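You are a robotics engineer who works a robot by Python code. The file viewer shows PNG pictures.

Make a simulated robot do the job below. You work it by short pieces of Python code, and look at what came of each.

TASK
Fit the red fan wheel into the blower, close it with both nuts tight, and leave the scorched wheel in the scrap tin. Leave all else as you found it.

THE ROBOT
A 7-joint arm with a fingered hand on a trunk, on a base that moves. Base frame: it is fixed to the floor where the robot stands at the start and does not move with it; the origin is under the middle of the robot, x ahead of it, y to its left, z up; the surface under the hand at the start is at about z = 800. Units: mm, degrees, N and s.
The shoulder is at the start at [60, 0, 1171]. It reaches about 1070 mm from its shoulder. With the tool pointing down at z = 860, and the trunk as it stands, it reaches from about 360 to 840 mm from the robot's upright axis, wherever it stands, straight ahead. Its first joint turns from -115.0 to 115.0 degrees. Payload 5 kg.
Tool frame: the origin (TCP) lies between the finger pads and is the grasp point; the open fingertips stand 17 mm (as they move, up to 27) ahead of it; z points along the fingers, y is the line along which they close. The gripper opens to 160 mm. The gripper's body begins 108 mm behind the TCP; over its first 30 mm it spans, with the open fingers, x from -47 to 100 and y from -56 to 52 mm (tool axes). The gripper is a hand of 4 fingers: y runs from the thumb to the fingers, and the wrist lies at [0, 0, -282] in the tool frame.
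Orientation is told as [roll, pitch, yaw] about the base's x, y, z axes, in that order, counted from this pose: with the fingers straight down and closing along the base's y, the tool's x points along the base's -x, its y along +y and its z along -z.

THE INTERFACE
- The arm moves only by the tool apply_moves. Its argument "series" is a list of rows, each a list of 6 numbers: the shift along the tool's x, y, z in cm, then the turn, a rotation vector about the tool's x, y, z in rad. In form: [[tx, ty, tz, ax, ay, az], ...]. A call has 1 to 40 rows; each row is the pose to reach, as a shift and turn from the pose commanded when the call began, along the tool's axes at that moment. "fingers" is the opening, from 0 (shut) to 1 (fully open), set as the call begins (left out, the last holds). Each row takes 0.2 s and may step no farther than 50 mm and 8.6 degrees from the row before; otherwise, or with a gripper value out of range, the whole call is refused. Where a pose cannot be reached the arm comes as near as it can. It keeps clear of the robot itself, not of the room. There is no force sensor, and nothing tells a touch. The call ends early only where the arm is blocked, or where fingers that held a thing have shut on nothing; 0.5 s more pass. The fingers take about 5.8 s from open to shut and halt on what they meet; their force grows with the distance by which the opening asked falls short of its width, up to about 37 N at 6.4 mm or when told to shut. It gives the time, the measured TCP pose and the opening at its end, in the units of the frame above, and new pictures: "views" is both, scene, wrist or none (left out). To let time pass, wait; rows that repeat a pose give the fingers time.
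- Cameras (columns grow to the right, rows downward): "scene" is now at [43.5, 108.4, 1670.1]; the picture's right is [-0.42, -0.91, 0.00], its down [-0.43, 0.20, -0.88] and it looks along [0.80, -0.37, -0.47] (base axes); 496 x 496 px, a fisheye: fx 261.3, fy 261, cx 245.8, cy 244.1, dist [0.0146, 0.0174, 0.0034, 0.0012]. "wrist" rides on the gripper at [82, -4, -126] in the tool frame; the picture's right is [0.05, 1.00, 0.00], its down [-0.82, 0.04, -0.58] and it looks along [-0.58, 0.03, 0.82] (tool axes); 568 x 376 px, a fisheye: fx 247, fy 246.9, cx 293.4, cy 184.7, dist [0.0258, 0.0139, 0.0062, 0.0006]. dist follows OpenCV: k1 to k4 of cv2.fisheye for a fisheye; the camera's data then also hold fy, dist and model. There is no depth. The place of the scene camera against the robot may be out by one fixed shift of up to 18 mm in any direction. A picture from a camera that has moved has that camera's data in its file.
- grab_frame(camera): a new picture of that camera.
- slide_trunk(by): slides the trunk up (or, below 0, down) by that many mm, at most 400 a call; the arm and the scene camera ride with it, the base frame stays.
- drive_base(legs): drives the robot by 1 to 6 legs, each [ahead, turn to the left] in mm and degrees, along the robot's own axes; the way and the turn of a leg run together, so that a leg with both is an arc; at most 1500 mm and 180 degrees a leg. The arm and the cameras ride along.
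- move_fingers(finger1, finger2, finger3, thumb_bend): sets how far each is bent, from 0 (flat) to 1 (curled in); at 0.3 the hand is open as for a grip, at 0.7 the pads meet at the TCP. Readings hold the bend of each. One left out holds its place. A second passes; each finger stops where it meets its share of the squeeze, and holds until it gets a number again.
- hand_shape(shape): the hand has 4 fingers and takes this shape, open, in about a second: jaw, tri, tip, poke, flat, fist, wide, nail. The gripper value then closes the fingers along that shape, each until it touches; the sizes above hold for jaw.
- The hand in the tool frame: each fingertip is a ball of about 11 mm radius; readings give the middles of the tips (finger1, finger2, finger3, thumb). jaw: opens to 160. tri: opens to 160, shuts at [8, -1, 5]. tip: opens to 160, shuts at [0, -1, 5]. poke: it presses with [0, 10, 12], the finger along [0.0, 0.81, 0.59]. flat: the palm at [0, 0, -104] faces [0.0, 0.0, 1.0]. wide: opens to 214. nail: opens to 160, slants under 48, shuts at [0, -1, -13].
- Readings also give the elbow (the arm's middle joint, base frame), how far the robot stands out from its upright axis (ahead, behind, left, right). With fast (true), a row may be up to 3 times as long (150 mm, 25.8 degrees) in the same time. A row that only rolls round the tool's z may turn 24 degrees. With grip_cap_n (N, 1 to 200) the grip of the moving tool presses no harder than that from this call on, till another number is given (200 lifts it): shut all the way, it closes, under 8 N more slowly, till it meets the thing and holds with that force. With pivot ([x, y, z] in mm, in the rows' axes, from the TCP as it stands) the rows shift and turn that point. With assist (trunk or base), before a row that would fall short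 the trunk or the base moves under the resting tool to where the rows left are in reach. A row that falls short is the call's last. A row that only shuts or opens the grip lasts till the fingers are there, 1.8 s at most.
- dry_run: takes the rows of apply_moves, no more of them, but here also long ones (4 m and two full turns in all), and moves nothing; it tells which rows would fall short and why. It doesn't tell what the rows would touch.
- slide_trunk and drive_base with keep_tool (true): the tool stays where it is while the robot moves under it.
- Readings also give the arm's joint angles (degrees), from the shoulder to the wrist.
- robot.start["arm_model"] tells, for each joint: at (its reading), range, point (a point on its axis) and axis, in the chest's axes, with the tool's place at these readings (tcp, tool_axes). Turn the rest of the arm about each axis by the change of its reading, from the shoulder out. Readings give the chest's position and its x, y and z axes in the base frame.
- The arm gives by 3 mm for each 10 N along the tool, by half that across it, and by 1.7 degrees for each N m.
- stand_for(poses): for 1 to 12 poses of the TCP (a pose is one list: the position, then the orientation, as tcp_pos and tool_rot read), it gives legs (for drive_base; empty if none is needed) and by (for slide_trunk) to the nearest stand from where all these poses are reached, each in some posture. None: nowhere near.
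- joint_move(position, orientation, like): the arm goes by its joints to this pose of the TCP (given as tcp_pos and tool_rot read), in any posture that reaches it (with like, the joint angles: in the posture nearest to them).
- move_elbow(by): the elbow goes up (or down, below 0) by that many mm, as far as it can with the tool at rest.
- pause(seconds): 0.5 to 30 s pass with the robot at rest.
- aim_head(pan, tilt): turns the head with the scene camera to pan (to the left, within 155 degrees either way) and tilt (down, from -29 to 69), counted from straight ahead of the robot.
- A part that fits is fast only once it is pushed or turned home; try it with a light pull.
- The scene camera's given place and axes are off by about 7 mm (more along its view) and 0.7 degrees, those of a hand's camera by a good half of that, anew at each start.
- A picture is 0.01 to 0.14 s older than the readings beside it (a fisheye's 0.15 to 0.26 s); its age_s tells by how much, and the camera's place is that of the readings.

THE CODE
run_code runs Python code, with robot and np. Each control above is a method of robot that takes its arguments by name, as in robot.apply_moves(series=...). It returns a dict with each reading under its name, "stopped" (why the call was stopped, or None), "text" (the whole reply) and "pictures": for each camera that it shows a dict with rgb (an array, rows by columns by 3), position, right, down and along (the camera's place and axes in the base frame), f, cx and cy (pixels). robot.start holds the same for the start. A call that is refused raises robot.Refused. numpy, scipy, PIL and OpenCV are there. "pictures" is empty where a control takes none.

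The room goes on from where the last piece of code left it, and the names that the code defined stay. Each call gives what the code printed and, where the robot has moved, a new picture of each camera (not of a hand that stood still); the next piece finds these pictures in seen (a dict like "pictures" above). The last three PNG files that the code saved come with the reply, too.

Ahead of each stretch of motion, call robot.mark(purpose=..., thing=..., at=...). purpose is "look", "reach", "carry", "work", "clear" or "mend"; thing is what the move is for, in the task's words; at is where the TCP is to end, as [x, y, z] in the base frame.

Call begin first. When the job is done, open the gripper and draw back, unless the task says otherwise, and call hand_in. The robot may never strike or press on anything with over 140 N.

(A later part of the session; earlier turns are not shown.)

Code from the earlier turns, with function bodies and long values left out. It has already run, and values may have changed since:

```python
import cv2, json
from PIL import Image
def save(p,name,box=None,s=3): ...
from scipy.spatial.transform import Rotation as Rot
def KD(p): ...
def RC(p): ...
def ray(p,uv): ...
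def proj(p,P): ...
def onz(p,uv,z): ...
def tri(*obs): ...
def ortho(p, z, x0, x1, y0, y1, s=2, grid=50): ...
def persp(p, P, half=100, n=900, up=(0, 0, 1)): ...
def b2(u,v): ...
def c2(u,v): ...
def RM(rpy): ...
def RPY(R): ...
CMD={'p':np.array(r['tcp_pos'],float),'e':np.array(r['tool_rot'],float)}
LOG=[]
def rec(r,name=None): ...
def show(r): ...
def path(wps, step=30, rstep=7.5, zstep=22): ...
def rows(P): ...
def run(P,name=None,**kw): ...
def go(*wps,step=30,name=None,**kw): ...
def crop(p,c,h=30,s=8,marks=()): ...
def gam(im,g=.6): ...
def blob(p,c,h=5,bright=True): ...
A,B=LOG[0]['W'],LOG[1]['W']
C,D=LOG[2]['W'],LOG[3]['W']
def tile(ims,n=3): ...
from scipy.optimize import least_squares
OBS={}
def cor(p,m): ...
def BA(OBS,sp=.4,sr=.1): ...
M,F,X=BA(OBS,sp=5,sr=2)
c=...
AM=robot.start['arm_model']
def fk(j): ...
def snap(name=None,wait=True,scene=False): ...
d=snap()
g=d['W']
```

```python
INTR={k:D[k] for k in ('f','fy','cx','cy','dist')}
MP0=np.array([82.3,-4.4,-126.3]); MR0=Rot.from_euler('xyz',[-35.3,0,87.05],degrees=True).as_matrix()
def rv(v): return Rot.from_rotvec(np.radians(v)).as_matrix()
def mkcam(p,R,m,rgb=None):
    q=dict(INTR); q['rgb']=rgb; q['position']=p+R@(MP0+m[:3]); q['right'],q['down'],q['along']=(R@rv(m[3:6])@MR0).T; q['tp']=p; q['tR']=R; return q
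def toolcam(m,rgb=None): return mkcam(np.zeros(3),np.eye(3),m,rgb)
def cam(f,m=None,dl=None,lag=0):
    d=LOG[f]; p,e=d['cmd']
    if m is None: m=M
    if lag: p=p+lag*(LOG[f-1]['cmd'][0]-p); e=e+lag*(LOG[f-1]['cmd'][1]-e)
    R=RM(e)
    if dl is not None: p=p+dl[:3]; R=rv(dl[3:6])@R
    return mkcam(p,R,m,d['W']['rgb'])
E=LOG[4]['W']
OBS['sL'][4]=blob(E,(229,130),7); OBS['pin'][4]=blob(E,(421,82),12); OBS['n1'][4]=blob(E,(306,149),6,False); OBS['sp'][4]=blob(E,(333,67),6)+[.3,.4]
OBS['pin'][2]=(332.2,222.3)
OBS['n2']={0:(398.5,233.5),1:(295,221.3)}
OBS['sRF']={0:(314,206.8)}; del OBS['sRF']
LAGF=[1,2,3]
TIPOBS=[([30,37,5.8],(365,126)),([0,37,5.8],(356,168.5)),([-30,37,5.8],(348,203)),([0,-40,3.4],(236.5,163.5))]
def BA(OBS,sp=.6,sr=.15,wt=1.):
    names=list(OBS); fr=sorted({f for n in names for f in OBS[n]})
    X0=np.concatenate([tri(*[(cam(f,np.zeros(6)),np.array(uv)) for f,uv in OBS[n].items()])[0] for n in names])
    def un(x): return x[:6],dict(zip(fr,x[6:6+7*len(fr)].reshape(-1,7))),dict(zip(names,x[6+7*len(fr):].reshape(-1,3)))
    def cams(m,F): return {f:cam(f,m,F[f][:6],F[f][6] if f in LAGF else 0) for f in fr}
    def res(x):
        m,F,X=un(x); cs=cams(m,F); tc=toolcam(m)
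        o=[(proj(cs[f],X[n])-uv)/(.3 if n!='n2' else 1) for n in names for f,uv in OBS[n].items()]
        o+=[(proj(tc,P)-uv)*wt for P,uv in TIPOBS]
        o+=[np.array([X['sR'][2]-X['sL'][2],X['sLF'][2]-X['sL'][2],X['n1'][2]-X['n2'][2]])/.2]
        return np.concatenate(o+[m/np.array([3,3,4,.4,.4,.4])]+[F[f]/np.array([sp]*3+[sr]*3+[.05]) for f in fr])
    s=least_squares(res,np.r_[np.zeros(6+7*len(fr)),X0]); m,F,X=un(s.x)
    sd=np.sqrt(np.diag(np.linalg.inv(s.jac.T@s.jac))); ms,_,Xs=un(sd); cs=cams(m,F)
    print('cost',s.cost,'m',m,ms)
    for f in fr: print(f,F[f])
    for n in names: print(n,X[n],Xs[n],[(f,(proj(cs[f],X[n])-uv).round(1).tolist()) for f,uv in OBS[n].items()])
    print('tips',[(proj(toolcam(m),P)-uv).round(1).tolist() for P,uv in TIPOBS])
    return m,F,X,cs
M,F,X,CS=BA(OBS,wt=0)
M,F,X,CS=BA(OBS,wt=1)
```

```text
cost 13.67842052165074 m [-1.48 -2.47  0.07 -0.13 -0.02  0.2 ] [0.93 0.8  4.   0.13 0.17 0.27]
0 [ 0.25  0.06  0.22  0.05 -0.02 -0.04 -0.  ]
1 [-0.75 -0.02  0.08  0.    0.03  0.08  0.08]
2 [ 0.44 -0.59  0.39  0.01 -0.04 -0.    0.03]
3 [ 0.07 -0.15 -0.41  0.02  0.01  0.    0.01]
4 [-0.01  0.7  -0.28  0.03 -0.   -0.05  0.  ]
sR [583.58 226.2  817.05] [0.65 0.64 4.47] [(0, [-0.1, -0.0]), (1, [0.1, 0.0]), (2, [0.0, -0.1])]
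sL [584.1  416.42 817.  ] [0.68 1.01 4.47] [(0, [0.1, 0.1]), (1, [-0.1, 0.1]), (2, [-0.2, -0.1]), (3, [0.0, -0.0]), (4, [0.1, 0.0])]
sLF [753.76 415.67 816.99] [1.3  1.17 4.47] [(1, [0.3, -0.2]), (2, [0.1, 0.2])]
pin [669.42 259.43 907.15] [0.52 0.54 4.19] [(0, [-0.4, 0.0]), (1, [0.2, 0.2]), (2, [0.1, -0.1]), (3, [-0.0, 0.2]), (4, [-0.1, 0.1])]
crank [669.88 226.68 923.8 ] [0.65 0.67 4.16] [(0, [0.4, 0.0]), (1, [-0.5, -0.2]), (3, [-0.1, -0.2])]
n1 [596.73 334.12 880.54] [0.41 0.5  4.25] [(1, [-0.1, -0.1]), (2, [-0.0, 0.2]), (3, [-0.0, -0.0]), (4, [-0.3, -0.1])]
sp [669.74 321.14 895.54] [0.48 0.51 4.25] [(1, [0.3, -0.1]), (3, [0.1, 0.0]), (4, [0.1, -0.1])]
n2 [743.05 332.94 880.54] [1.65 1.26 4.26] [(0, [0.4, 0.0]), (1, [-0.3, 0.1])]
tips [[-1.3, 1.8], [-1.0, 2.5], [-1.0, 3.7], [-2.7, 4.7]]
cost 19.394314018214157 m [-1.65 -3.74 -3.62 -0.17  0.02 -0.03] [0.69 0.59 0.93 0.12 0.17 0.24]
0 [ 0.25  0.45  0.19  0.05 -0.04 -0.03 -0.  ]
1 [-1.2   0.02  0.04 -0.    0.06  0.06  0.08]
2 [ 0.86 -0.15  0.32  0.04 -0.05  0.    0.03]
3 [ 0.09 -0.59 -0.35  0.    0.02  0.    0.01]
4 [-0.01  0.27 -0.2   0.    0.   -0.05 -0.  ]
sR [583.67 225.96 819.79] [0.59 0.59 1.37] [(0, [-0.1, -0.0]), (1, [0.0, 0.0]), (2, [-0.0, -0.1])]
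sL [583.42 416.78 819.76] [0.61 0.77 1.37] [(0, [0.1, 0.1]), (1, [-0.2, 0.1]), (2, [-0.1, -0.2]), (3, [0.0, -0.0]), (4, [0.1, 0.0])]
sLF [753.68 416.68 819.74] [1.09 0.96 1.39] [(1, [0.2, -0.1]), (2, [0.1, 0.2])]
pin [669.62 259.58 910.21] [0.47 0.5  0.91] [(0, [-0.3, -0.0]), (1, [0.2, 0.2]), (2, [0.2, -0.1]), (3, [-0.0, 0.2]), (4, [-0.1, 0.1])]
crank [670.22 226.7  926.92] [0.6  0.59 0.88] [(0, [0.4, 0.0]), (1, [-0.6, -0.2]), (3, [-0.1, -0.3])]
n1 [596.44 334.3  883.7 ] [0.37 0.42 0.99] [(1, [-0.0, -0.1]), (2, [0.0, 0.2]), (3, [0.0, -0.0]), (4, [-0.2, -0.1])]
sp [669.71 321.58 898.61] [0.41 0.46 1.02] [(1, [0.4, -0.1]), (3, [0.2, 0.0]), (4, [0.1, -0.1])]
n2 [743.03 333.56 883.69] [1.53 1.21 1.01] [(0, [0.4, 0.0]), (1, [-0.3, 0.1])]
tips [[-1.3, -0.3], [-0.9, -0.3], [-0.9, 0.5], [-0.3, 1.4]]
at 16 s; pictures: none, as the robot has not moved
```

```python
from scipy.ndimage import map_coordinates, gaussian_filter
M,F,X,CS=BA(OBS,wt=.5)
def samp(im,uv): return np.stack([map_coordinates(im[...,k].astype(float),[uv[...,1],uv[...,0]],order=1,mode='nearest') for k in range(3)],-1)
def circ(c,r,z,a0=0,a1=360,n=72):
    t=np.radians(np.linspace(a0,a1,n)); return np.stack([c[0]+r*np.cos(t),c[1]+r*np.sin(t),np.full(n,z,float)],-1)
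def edges(c,P,w=3):
    uv=proj(c,P); t=np.gradient(uv,axis=0); t/=np.linalg.norm(t,axis=1)[:,None]; nrm=np.stack([t[:,1],-t[:,0]],1)
    s=np.arange(-w,w+.01,.1); Q=uv[:,None]+s[None,:,None]*nrm[:,None]
    im=np.sqrt(c['rgb'].astype(float))*16
    g=np.linalg.norm(samp(im,Q+.7*nrm[:,None])-samp(im,Q-.7*nrm[:,None]),axis=-1); g=gaussian_filter(g,(0,3)); k=g.argmax(1)
    ok=(k>0)&(k<len(s)-1)&(g.max(1)>4)
    return uv+s[k][:,None]*nrm,nrm,ok
def fitcurve(items,x0,ws=(4,3,2,1.5),prior=None,v=True):
    # items: [(cam, fn(x)->pts)]
    x=np.array(x0,float)
    for w in ws:
        Es=[edges(c,fn(x),w) for c,fn in items]
        def res(x): return np.concatenate([(((proj(c,fn(x))-e)*n).sum(1))[ok] for (c,fn),(e,n,ok) in zip(items,Es)]+([prior(x)] if prior else []))
        s=least_squares(res,x,loss='cauchy',f_scale=.4); x=s.x
    if v: print(x,'med',np.median(np.abs(s.fun)).round(2),len(s.fun))
    return x
def arcs(spec): return [(CS[f],(lambda x,a=a,b=b: circ(x[:2],x[2],x[3],a,b,40))) for f,a,b in spec]
def over(c,curves,ctr,h=100,s=6,g=.6):
    return gam(crop(c,proj(c,ctr) if len(ctr)==3 else ctr,h,s,np.vstack([proj(c,P) for P in curves]) if curves else ()),g)
print(onz(CS[1],(344.5,155),865),onz(CS[1],(285,107),865),onz(CS[1],(280,205),865))
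cov=fitcurve(arcs([(1,15,110),(1,-35,-15),(4,60,160),(2,165,230)]),[669.7,324,58,866])
col=fitcurve(arcs([(1,70,220),(4,-30,220),(2,110,200)]),[669.7,321.5,20,875])
hub=fitcurve(arcs([(1,0,360),(4,0,360),(0,0,360)]),[669.5,259.5,11,906],ws=(2,2,1.5))
cv=[circ(cov[:2],cov[2],cov[3]),circ(col[:2],col[2],col[3]),circ(hub[:2],hub[2],hub[3]),circ(hub[:2],50,892),circ(X['n1'],13,X['n1'][2]),circ(X['n2'],13,X['n1'][2]),circ(X['n2'],13,X['n1'][2]-14),circ(X['sp'],15.5,898)]
Image.fromarray(over(CS[1],cv,(275,155))).save('a.png');Image.fromarray(over(CS[4],cv,(360,90),120,5)).save('b.png');Image.fromarray(over(CS[0],cv,(385,170))).save('c.png')
tc=toolcam(M)
def onx(c,uv,x): d=ray(c,uv); return c['position']+d*(x-c['position'][0])/d[0]
print('f1 dip',onx(tc,(407,123.5),43),'f2 dip',onx(tc,(392.8,171.5),13),'f1 pip',onx(tc,(463,161.5),44),'th dip',onx(tc,(212.5,164.5),15),'th pip',onx(tc,(151,204),17))
print('open f1 dip',onx(tc,c2(1143,336),43),'pip',onx(tc,c2(1203,421),44),'th',onx(tc,c2(380,409),15),onx(tc,c2(371,513),17))
```

```text
cost 16.12371891443151 m [-1.51 -3.   -3.22 -0.15 -0.01  0.12] [0.82 0.7  1.42 0.13 0.17 0.26]
0 [ 0.23  0.23  0.2   0.05 -0.03 -0.04 -0.  ]
1 [-0.93 -0.01  0.06  0.    0.04  0.07  0.08]
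2 [ 0.63 -0.41  0.36  0.02 -0.04  0.    0.03]
3 [ 0.08 -0.33 -0.38  0.02  0.02  0.    0.01]
4 [-0.01  0.52 -0.25  0.02 -0.   -0.05  0.  ]
sR [583.59 226.1  819.91] [0.62 0.62 1.71] [(0, [-0.1, -0.0]), (1, [0.1, 0.0]), (2, [0.0, -0.1])]
sL [583.85 416.6  819.87] [0.65 0.89 1.72] [(0, [0.1, 0.1]), (1, [-0.2, 0.1]), (2, [-0.1, -0.1]), (3, [0.0, -0.0]), (4, [0.1, 0.0])]
sLF [753.78 416.07 819.86] [1.2  1.07 1.73] [(1, [0.2, -0.1]), (2, [0.1, 0.2])]
pin [669.49 259.47 910.15] [0.5  0.52 1.33] [(0, [-0.4, -0.0]), (1, [0.2, 0.2]), (2, [0.2, -0.1]), (3, [-0.0, 0.2]), (4, [-0.1, 0.1])]
crank [670.   226.66 926.83] [0.63 0.63 1.31] [(0, [0.4, 0.0]), (1, [-0.6, -0.2]), (3, [-0.1, -0.2])]
n1 [596.61 334.21 883.58] [0.39 0.46 1.39] [(1, [-0.1, -0.1]), (2, [0.0, 0.2]), (3, [-0.0, -0.0]), (4, [-0.2, -0.1])]
sp [669.74 321.31 898.55] [0.45 0.49 1.41] [(1, [0.3, -0.1]), (3, [0.1, 0.0]), (4, [0.1, -0.1])]
n2 [743.08 333.17 883.58] [1.59 1.24 1.41] [(0, [0.4, 0.0]), (1, [-0.3, 0.1])]
tips [[-2.0, -0.2], [-1.5, -0.1], [-1.3, 0.8], [-1.1, 1.9]]
[657.92 384.04 865.  ] [607.01 316.31 865.  ] [733.18 314.21 865.  ]
[669.19 325.18  59.71 868.81] med 0.25 94
[669.54 321.16  21.16 879.01] med 0.1 120
[670.21 260.53  10.29 905.68] med 0.35 72
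f1 dip [ 43.    51.96 -18.98] f2 dip [ 13.    52.6  -16.98] f1 pip [ 44.    60.82 -57.41] th dip [ 15.   -46.47 -20.99] th pip [ 17.   -64.48 -57.56]
open f1 dip [ 43.    80.3  -24.58] pip [ 44.    67.67 -61.43] th [ 15.   -83.38 -21.09] [ 17.   -65.61 -58.27]
at 16 s; pictures: a.png, b.png, c.png
```

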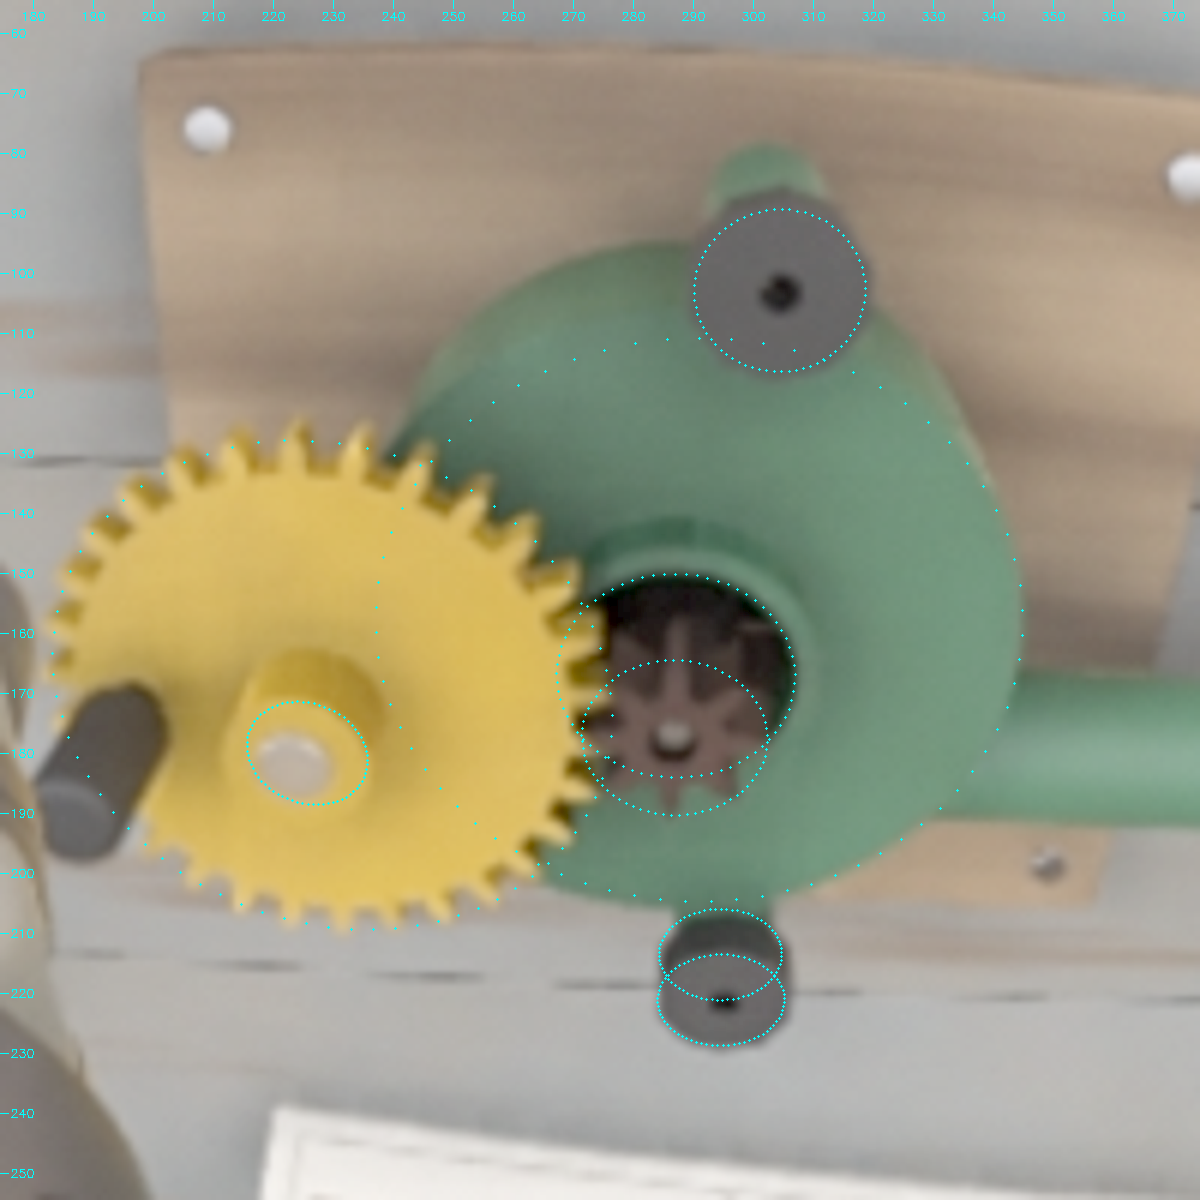

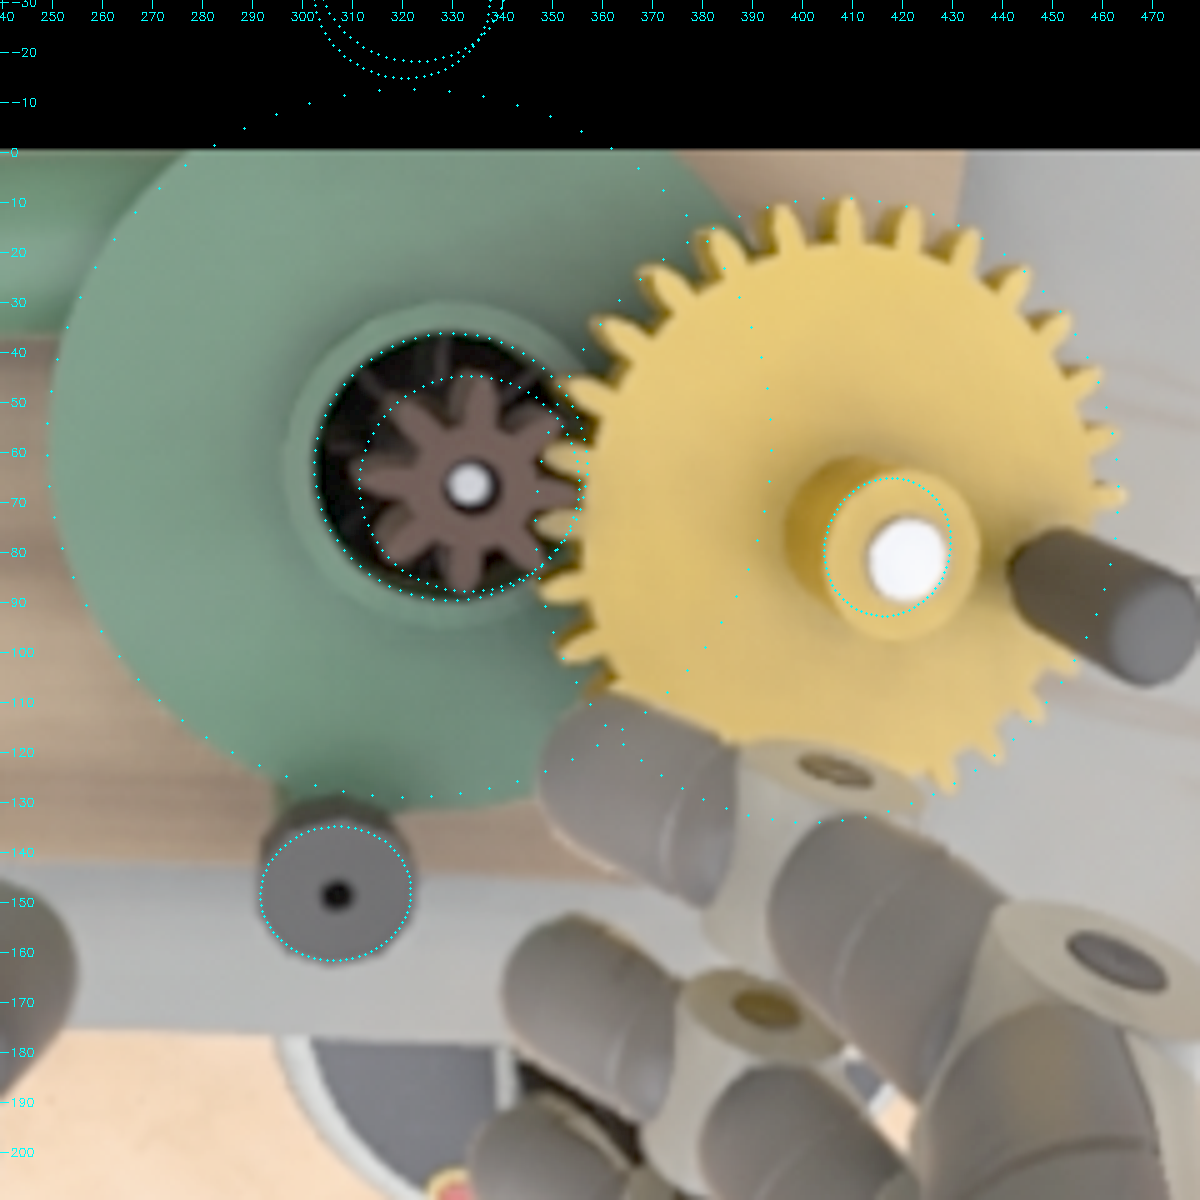

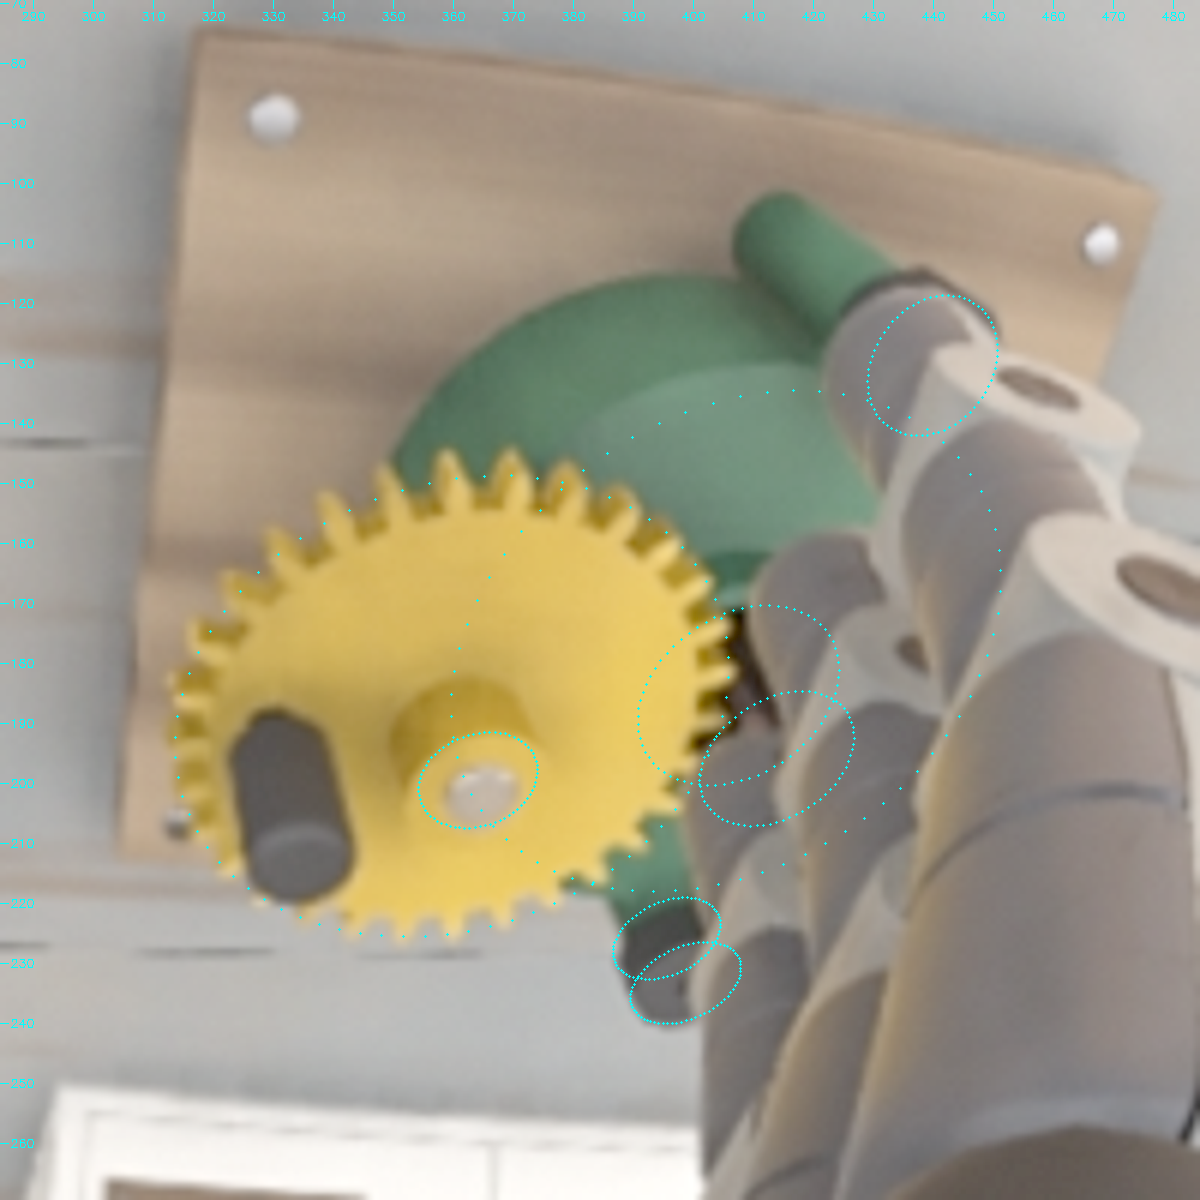

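```python
N1=np.array([596.6,334.2]); N2=np.array([743.0,333.5]); SP=np.array([669.7,321.3]); GP=np.array([669.5,259.5])
robot.mark(purpose="reach",thing="near nut",at=[597,334,888])
r=robot.hand_shape(shape='tip'); print(r['fingertips'],r['bend'],r['grip_width'])
d=snap(); print(d['tips'])
```

```text
[[30.8, 118.2, -8.1], [-0.1, 90.4, 5.7], [-30.3, 118.2, -9.0], [-1.2, -86.8, 5.1]] [0.07, 0.3, 0.07, 0.33] 158.5
#5 t 17.1 stop None p [611.2, 343.3, 944.3] e [0.0, -0.1, 179.9] cmd [612. 343. 945.] [   0.    0. -180.] w 160.0 j [-58.3, 25.8, -32.7, 119.9, 9.2, 46.6, 101.9]
[[ 30.1 124.6 -15.4]
 [  0.2  90.9   6.2]
 [-29.9 125.3 -15.2]
 [ -0.1 -92.7   3.9]]
at 17 s; pictures: scene, wrist
```

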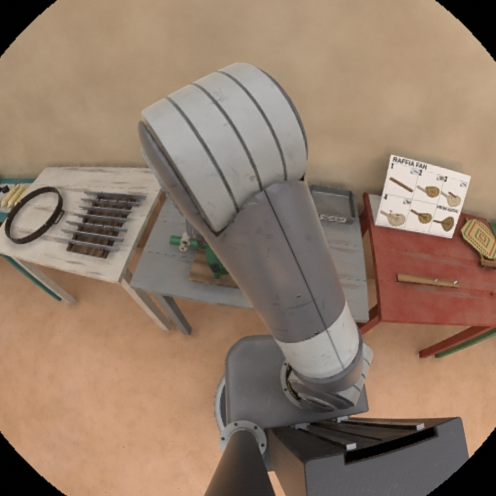

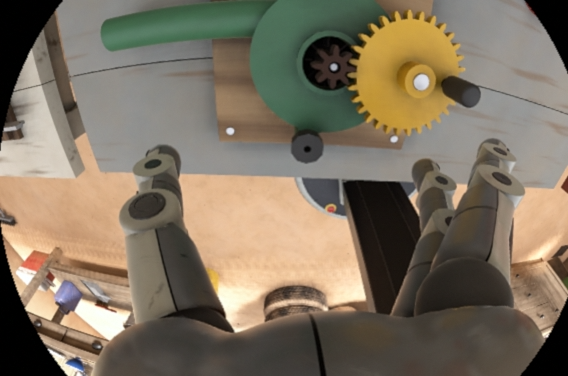

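```python
OBS['sR'][4]=blob(LOG[5]['W'],(393,139),5)
P=path([([602,337,938],[0,0,-118]),([*N1,912],[0,0,-80])],rstep=6)
d=run(P,fingers=42/160)
d=snap(); print(d['tips'])
def addobs(f,spec):
    c=cam(f); ims=[]
    for n,(h,br) in spec.items():
        uv=proj(c,X[n]); b=blob(c,uv,h,br); OBS[n][f]=b; print(n,b,b-uv); ims.append(crop(c,b,22,10,[b,uv]))
    Image.fromarray(gam(tile(ims))).save('a.png')
c=cam(6); Image.fromarray(over(c,[np.array(list(X.values()))],(300,140),140,4)).save('b.png')
```

```text
#6 t 21.1 stop None p [597.6, 335.2, 912.4] e [0.2, -0.2, -79.8] cmd [596.6 334.2 912. ] [  0.   0. -80.] w 40.9 j [-36.8, 24.6, -7.1, 123.6, -4.3, 37.1, 18.7]
#7 t 21.6 stop None p [597.8, 335.4, 912.3] e [0.2, -0.2, -79.9] cmd [596.6 334.2 912. ] [  0.   0. -80.] w 40.9 j [-36.8, 24.6, -7.1, 123.5, -4.3, 37.1, 18.8]
[[ 30.1 124.6 -15.4]
 [  0.7  30.9   6.5]
 [-29.9 125.3 -15.2]
 [ -0.7 -32.6   4.5]]
Traceback (most recent call last):
  File "code16", line 10, in <module>
    c=cam(6); Image.fromarray(over(c,[np.array(list(X.values()))],(300,140),140,4)).save('b.png')
  File "code13", line 13, in cam
    return mkcam(p,R,m,d['W']['rgb'])
                       ~~~~~~^^^^^^^
TypeError: 'NoneType' object is not subscriptable
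at 22 s; pictures: scene, wrist
```

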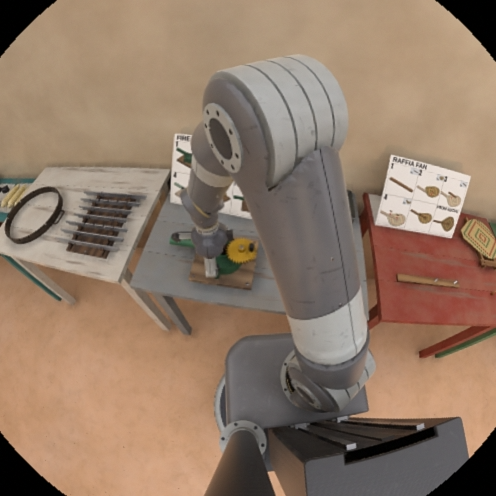

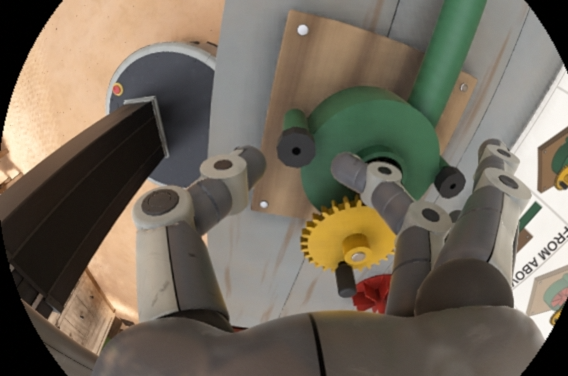

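```python
addobs(7,{'sL':(8,True),'sR':(6,True),'n1':(6,False),'n2':(4,False),'pin':(7,True),'sLF':(5,True)})
c=cam(7); Image.fromarray(over(c,[np.array(list(X.values()))],(350,160),140,4)).save('b.png')
```

```text
sL [302.15  29.37] [-1.72  1.08]
sR [263.37 204.06] [-1.06  0.77]
n1 [295.73 150.68] [-1.87  1.12]
n2 [452.36 185.98] [-1.3 -0.9]
pin [357.08 256.33] [-2.14 -0.14]
sLF [461.73  86.41] [-3.21 -0.96]
at 22 s; pictures: a.png, b.png
```

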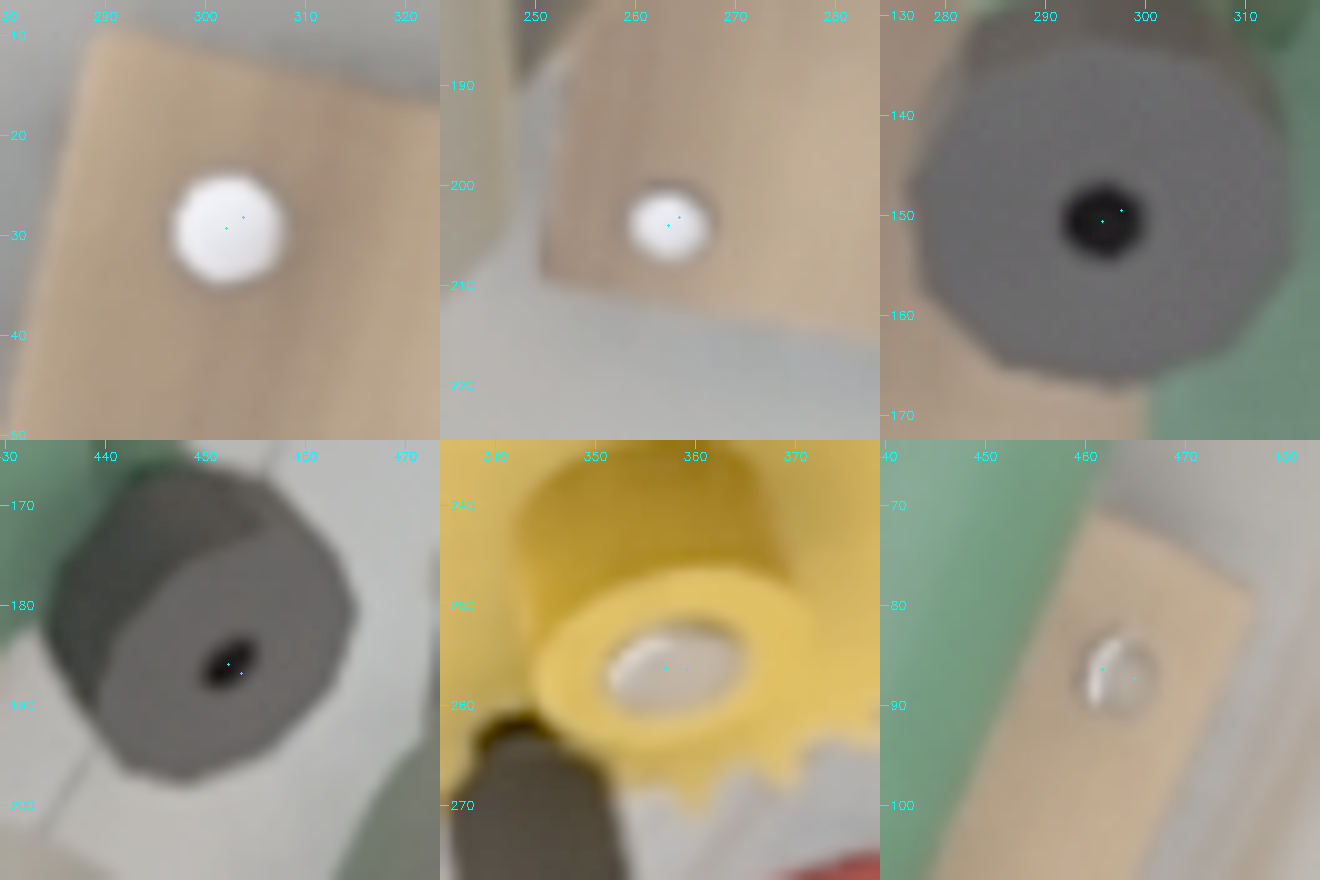

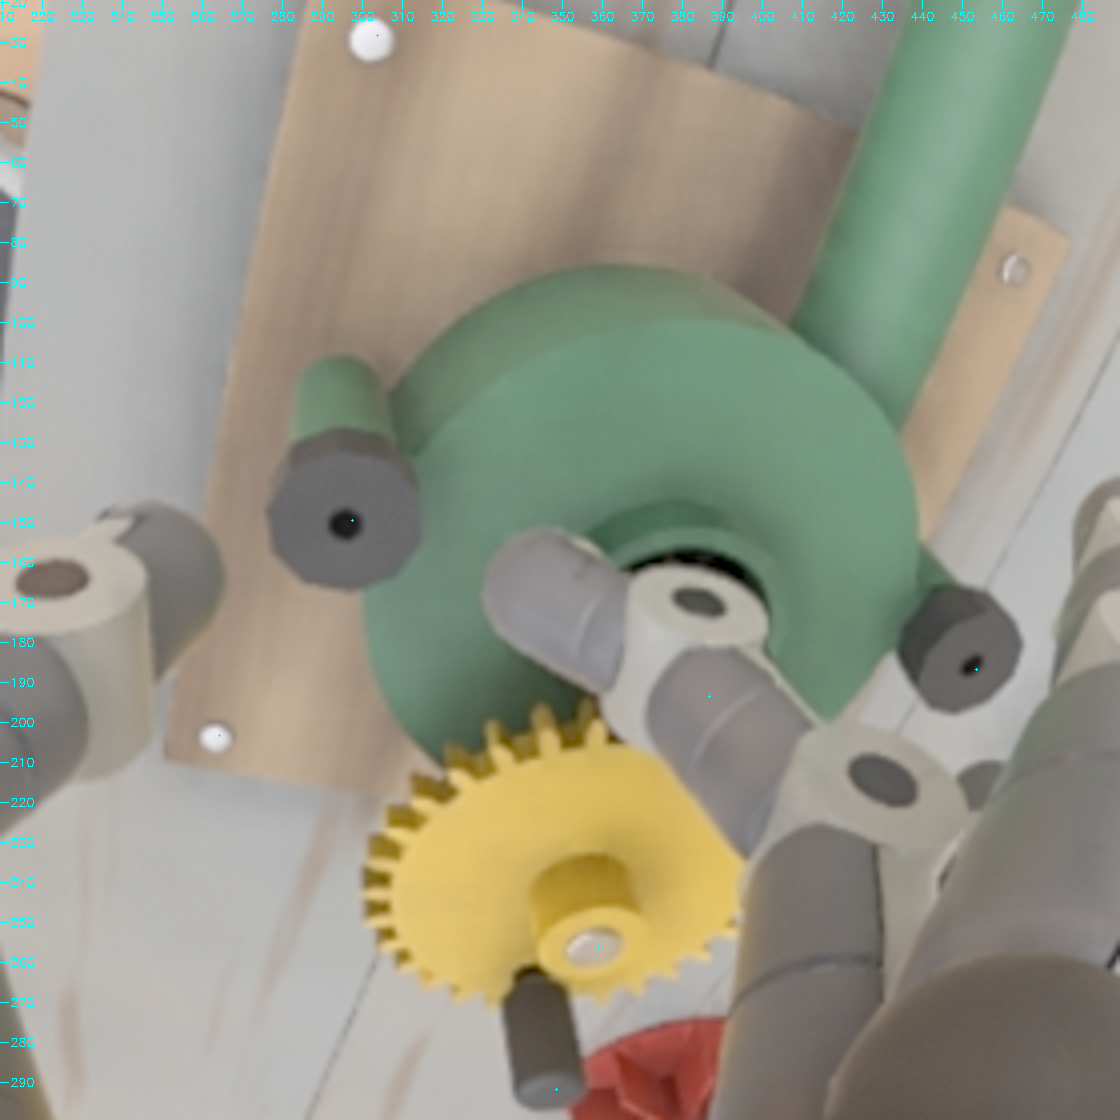

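```python
OBS['pin'][7]=(358.3,256.2); OBS['sLF'][7]=(463.4,86.7)
def unw(e,ref): e=np.array(e,float); e[2]+=360*np.round((ref[2]-e[2])/360); return e
def cam(f,m=None,dl=None,lag=0):
    d=LOG[f]; p=d['p']; e=unw(d['e'],d['cmd'][1])
    if m is None: m=M
    if lag: p=p+lag*(LOG[f-1]['cmd'][0]-p); e=e+lag*(LOG[f-1]['cmd'][1]-e)
    R=RM(e)
    if dl is not None: p=p+dl[:3]; R=rv(dl[3:6])@R
    return mkcam(p,R,m,d['W']['rgb'])
M,F,X,CS=BA(OBS,sp=.5,sr=.08,wt=.4)
cov=fitcurve(arcs([(1,15,110),(1,-35,-15),(4,60,160),(4,180,205),(2,180,220),(7,10,150),(7,185,220),(0,190,225)]),[669.7,323,61,867])
ims=[]
for f in (1,4,7): ims.append(ortho(CS[f],X['n1'][2],X['n1'][0]-20,X['n1'][0]+20,X['n1'][1]-20,X['n1'][1]+20,10,0)[:400,:400])
for f in (1,7): ims.append(ortho(CS[f],X['n2'][2],X['n2'][0]-20,X['n2'][0]+20,X['n2'][1]-20,X['n2'][1]+20,10,0)[:400,:400])
Image.fromarray(gam(tile(ims))).save('a.png')
```

```text
cost 24.91090364057088 m [-0.15 -3.77 -3.86 -0.4  -0.19  0.3 ] [0.67 0.58 1.53 0.09 0.12 0.23]
0 [ 0.18  0.4   0.11 -0.   -0.02  0.02 -0.  ]
1 [-0.68 -0.01  0.37 -0.    0.01  0.07  0.06]
2 [ 0.37  0.03  0.5   0.04 -0.02 -0.    0.03]
3 [ 0.21  0.12 -0.79  0.02 -0.    0.    0.02]
4 [ 0.15  0.13  0.19 -0.01  0.03 -0.01  0.  ]
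7 [-0.23 -0.67 -0.39 -0.   -0.01 -0.09  0.  ]
sR [583.53 225.99 821.15] [0.5  0.51 1.67] [(0, [-0.2, 0.1]), (1, [-0.1, 0.2]), (2, [-0.1, -0.2]), (4, [0.0, 0.3]), (7, [0.1, -0.3])]
sL [583.98 416.27 821.12] [0.53 0.65 1.67] [(0, [0.1, 0.0]), (1, [-0.1, 0.2]), (2, [-0.1, -0.2]), (3, [0.1, -0.2]), (4, [0.1, 0.1]), (7, [-0.1, -0.0])]
sLF [753.48 416.06 821.09] [0.92 0.83 1.68] [(1, [0.6, -0.3]), (2, [0.2, 0.1]), (7, [-0.2, 0.3])]
pin [669.31 259.37 910.91] [0.4  0.44 1.48] [(0, [-0.2, -0.1]), (1, [0.2, 0.2]), (2, [0.2, -0.1]), (3, [-0.1, 0.2]), (4, [0.0, -0.1]), (7, [-0.2, 0.1])]
crank [669.79 226.37 927.57] [0.53 0.53 1.48] [(0, [0.4, 0.0]), (1, [-0.7, -0.1]), (3, [-0.1, -0.3])]
n1 [596.29 334.25 884.19] [0.31 0.34 1.5 ] [(1, [-0.1, -0.2]), (2, [-0.1, 0.3]), (3, [-0.0, -0.1]), (4, [-0.2, -0.0]), (7, [0.2, -0.1])]
sp [669.63 321.25 899.18] [0.36 0.39 1.55] [(1, [0.3, -0.1]), (3, [0.2, 0.1]), (4, [0.1, -0.1])]
n2 [743.5  333.37 884.18] [1.16 0.91 1.52] [(0, [0.5, -0.1]), (1, [-0.0, 0.2]), (7, [0.0, 0.4])]
tips [[-2.1, 0.5], [-1.4, 0.1], [-1.1, 0.6], [-0.1, 2.7]]
[669.56 321.07  64.01 866.86] med 0.19 290
at 22 s; pictures: a.png
```

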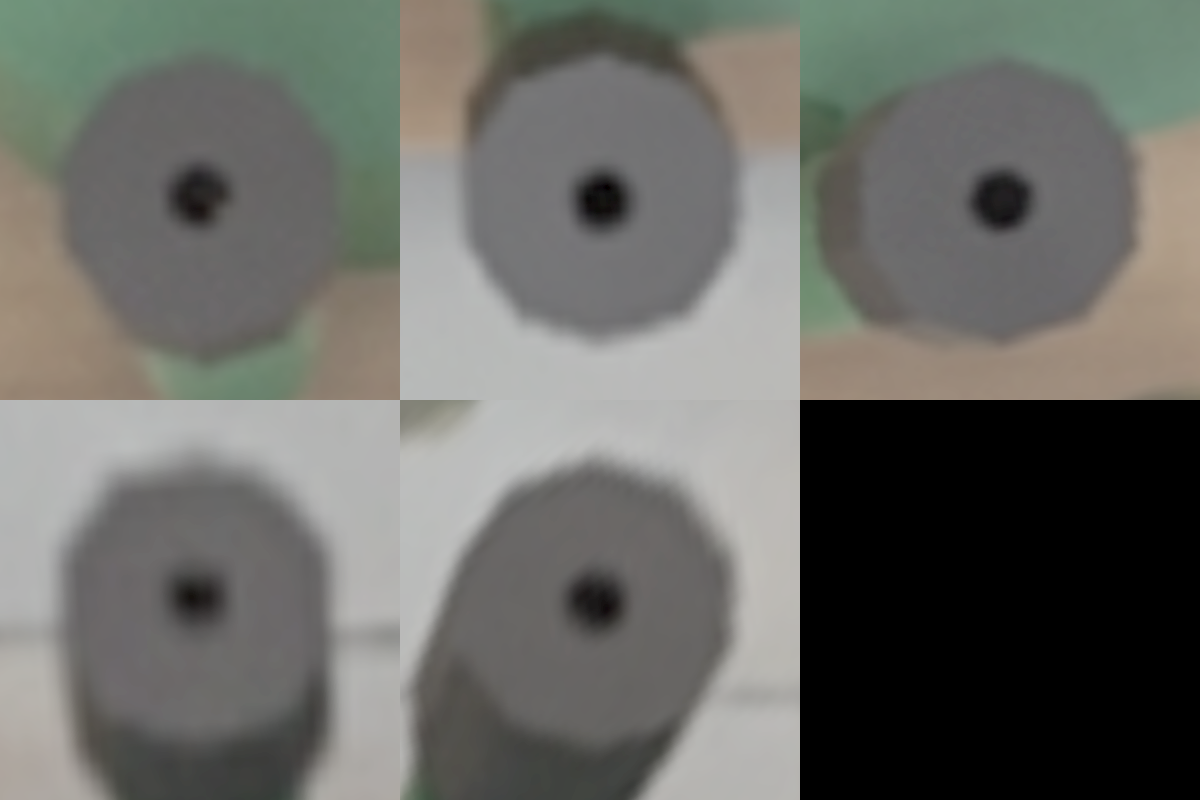

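```python
N1=np.array([596.4,334.2]); N2=np.array([743.2,333.5])
d=go(([*N1,893],[0,0,-72],10),([*N1,886],[0,0,-72],4))
def hold(n=1): return [(CMD['p'].copy(),CMD['e'].copy())]*n
def grip(w,**kw):
    d=run(hold(),fingers=w/160,**kw); print('  tips',d['tips'][[1,3]].tolist()); return d
d=grip(0,grip_cap_n=30)
d=snap(); print(d['tips'])
def nutview(f,xy,z,name='a.png'):
    c=cam(f)
    a=over(c,[circ(xy,14,z,n=40),circ(xy,3,z,n=12)],(298,165),75,6)
    b=gam(ortho(c,z,xy[0]-45,xy[0]+45,xy[1]-25,xy[1]+25,10,0)[:900,:500]); cv2.drawMarker(b,(250,450),(0,255,255),0,20)
    Image.fromarray(np.hstack([a,b])).save(name)
    uv=blob(c,proj(c,[*xy,z]),8,False); dd=ray(c,uv); o=c['position']
    t=((np.array(xy)-o[:2])@dd[:2])/(dd[:2]@dd[:2]); Q=o+t*dd
    print('hole px',uv,'-> on axis',Q,'in tool',c['tR'].T@(Q-c['tp']))
    return uv,Q
nutview(len(LOG)-1,N1,884)
```

```text
#8 t 22.6 stop None p [596.6, 334.8, 885.0] e [0.0, -0.1, -72.2] cmd [596.4 334.2 886. ] [  0.   0. -72.] w 40.9 j [-34.7, 27.9, -4.6, 123.6, -4.4, 33.2, 13.1]
#9 t 24.1 stop None p [596.4, 334.8, 884.5] e [0.0, -0.1, -72.2] cmd [596.4 334.2 886. ] [  0.   0. -72.] w 24.2 j [-34.8, 28.0, -4.6, 123.7, -4.3, 33.0, 13.2]
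  tips [[-0.3, 20.8, 5.6], [-0.5, -24.3, 3.7]]
#10 t 24.6 stop None p [596.4, 334.8, 884.6] e [0.1, -0.1, -72.2] cmd [596.4 334.2 886. ] [  0.   0. -72.] w 24.2 j [-34.8, 27.9, -4.6, 123.7, -4.3, 32.9, 13.2]
[[ 29.9 102.7   1.2]
 [ -0.3  20.8   5.6]
 [-30.3 103.1   1.3]
 [ -0.5 -24.3   3.7]]
hole px [297.82 172.11] -> on axis [595.94 334.01 884.88] in tool [-0.62 -0.68 -0.28]
at 25 s; pictures: scene, wrist, a.png
```

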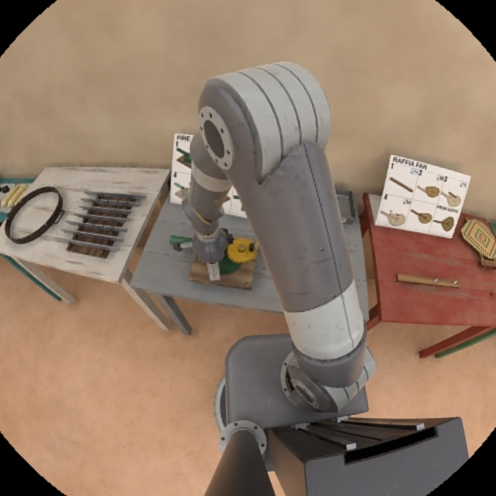

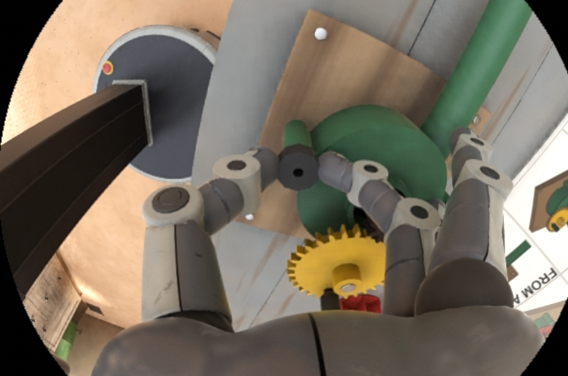

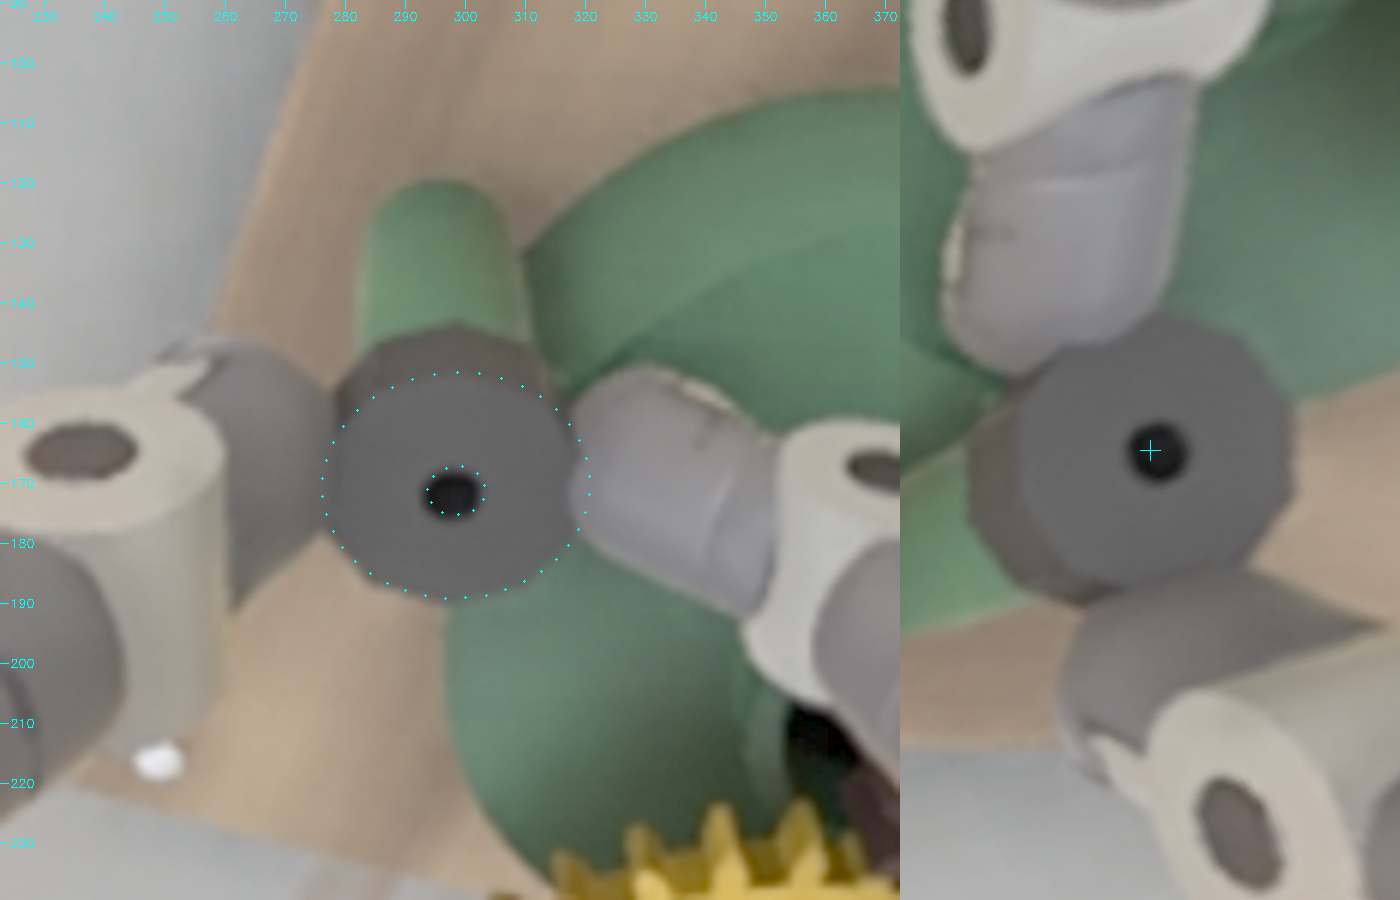

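```python
robot.mark(purpose="work",thing="near nut",at=[596,334,886])
P=path([(CMD['p'],[0,0,-64]),(CMD['p'],[0,0,108])],zstep=16)
print(robot.dry_run(series=rows(P))['text'])
d=run(P)
d=snap(); print(d['tips'])
nutview(len(LOG)-1,N1,885)
```

```text
every row is in reach
fingertips at the last pose, as now bent (base frame): [[508.0, 273.0, 885.0], [577.0, 327.0, 880.0], [489.0, 330.0, 885.0], [619.0, 341.0, 882.0]]
#11 t 27.4 stop None p [596.6, 332.8, 885.2] e [0.3, 0.4, 107.8] cmd [596.4 334.2 886. ] [  0.   0. 108.] w 24.1 j [1.0, 33.4, 36.0, 123.5, -45.9, 39.6, -134.5]
#12 t 27.9 stop None p [596.6, 332.8, 885.2] e [0.2, 0.4, 107.7] cmd [596.4 334.2 886. ] [  0.   0. 108.] w 24.1 j [0.9, 33.4, 35.9, 123.5, -45.9, 39.6, -134.5]
[[ 29.5  95.2   4.2]
 [ -0.3  20.8   5.6]
 [-30.   95.4   5.3]
 [ -0.1 -24.2   3. ]]
hole px [298.83 172.63] -> on axis [596.17 334.1  884.86] in tool [-1.37  0.01  0.33]
at 28 s; pictures: scene, wrist, a.png
```

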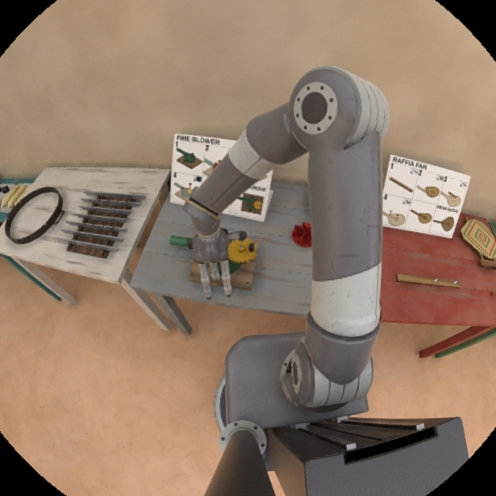

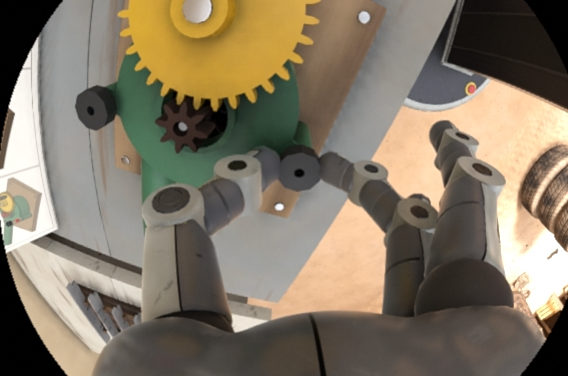

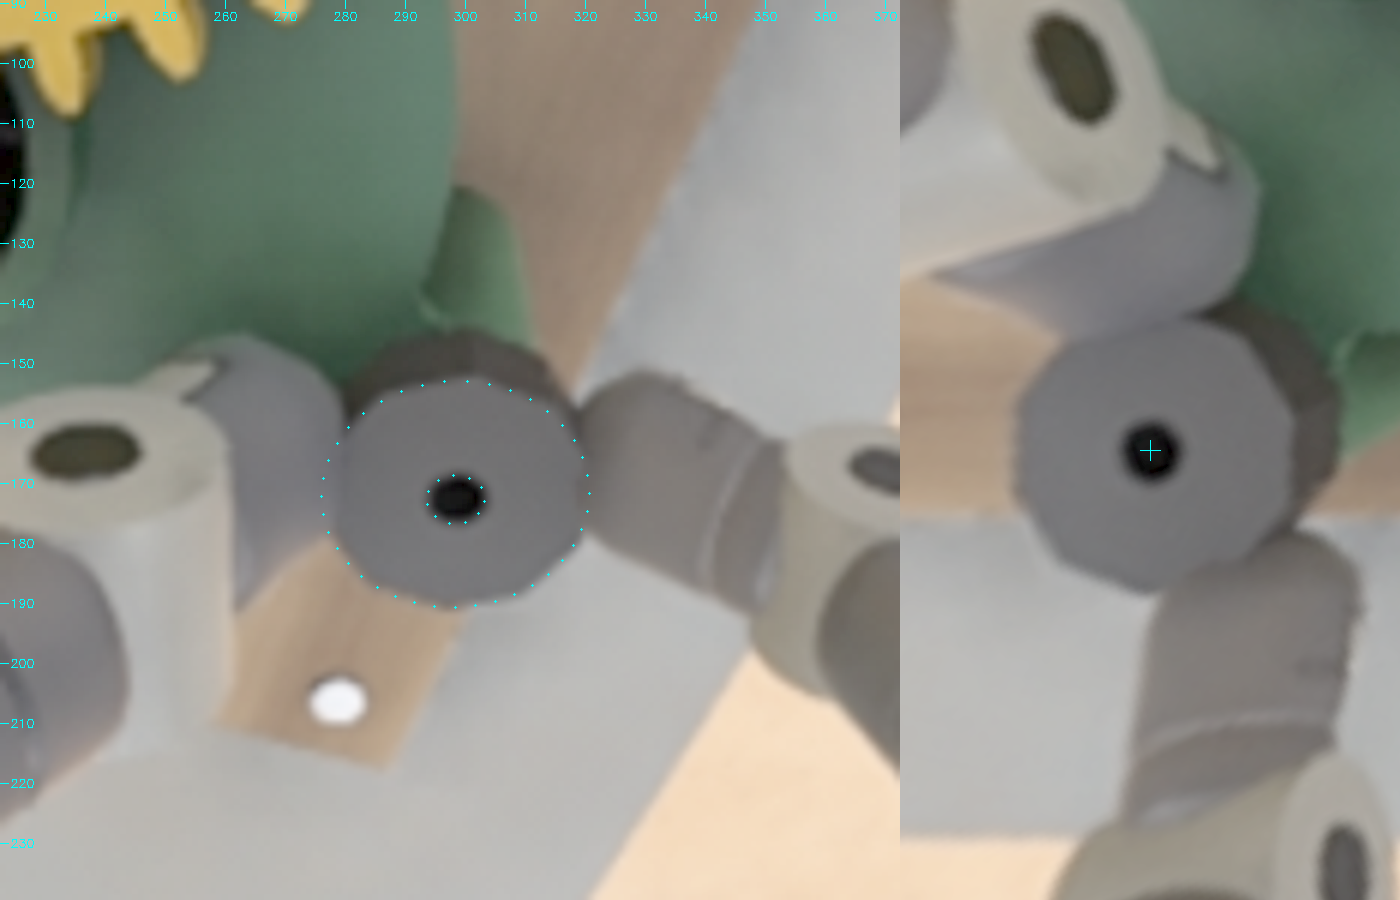

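```python
addobs(10,{'sL':(9,True),'n1':(7,False),'pin':(8,True)})
addobs(12,{'sL':(7,True),'sR':(9,True),'n2':(5,False),'pin':(9,True),'sp':(6,True),'sLF':(5,True)})
c=cam(12); Image.fromarray(over(c,[np.array(list(X.values()))],(200,110),130,4)).save('b.png')
c=cam(10); Image.fromarray(over(c,[np.array(list(X.values()))],(390,200),110,5)).save('c.png')
```

```text
sL [319.76  32.98] [-0.7   0.48]
n1 [297.82 172.11] [-0.62  0.73]
pin [347.69 288.18] [-1.28  0.26]
sL [278.88 206.55] [-0.53  0.17]
sR [363.82  16.81] [-0.38  0.09]
n2 [ 90.19 110.35] [0.89 0.9 ]
Traceback (most recent call last):
  File "code21", line 2, in <module>
    addobs(12,{'sL':(7,True),'sR':(9,True),'n2':(5,False),'pin':(9,True),'sp':(6,True),'sLF':(5,True)})
    ~~~~~~^^^^^^^^^^^^^^^^^^^^^^^^^^^^^^^^^^^^^^^^^^^^^^^^^^^^^^^^^^^^^^^^^^^^^^^^^^^^^^^^^^^^^^^^^^^^^
  File "code16", line 8, in addobs
    uv=proj(c,X[n]); b=blob(c,uv,h,br); OBS[n][f]=b; print(n,b,b-uv); ims.append(crop(c,b,22,10,[b,uv]))
                       ~~~~^^^^^^^^^^^
  File "code6", line 16, in blob
    w=np.clip(a-(np.median(np.r_[a[0],a[-1],a[:,0],a[:,-1]])*.6+a.max()*.4),0,None); w=np.minimum(w,w.max()*.4)
                                 ~^^^
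IndexError: index 0 is out of bounds for axis 0 with size 0
at 28 s; pictures: a.png
```

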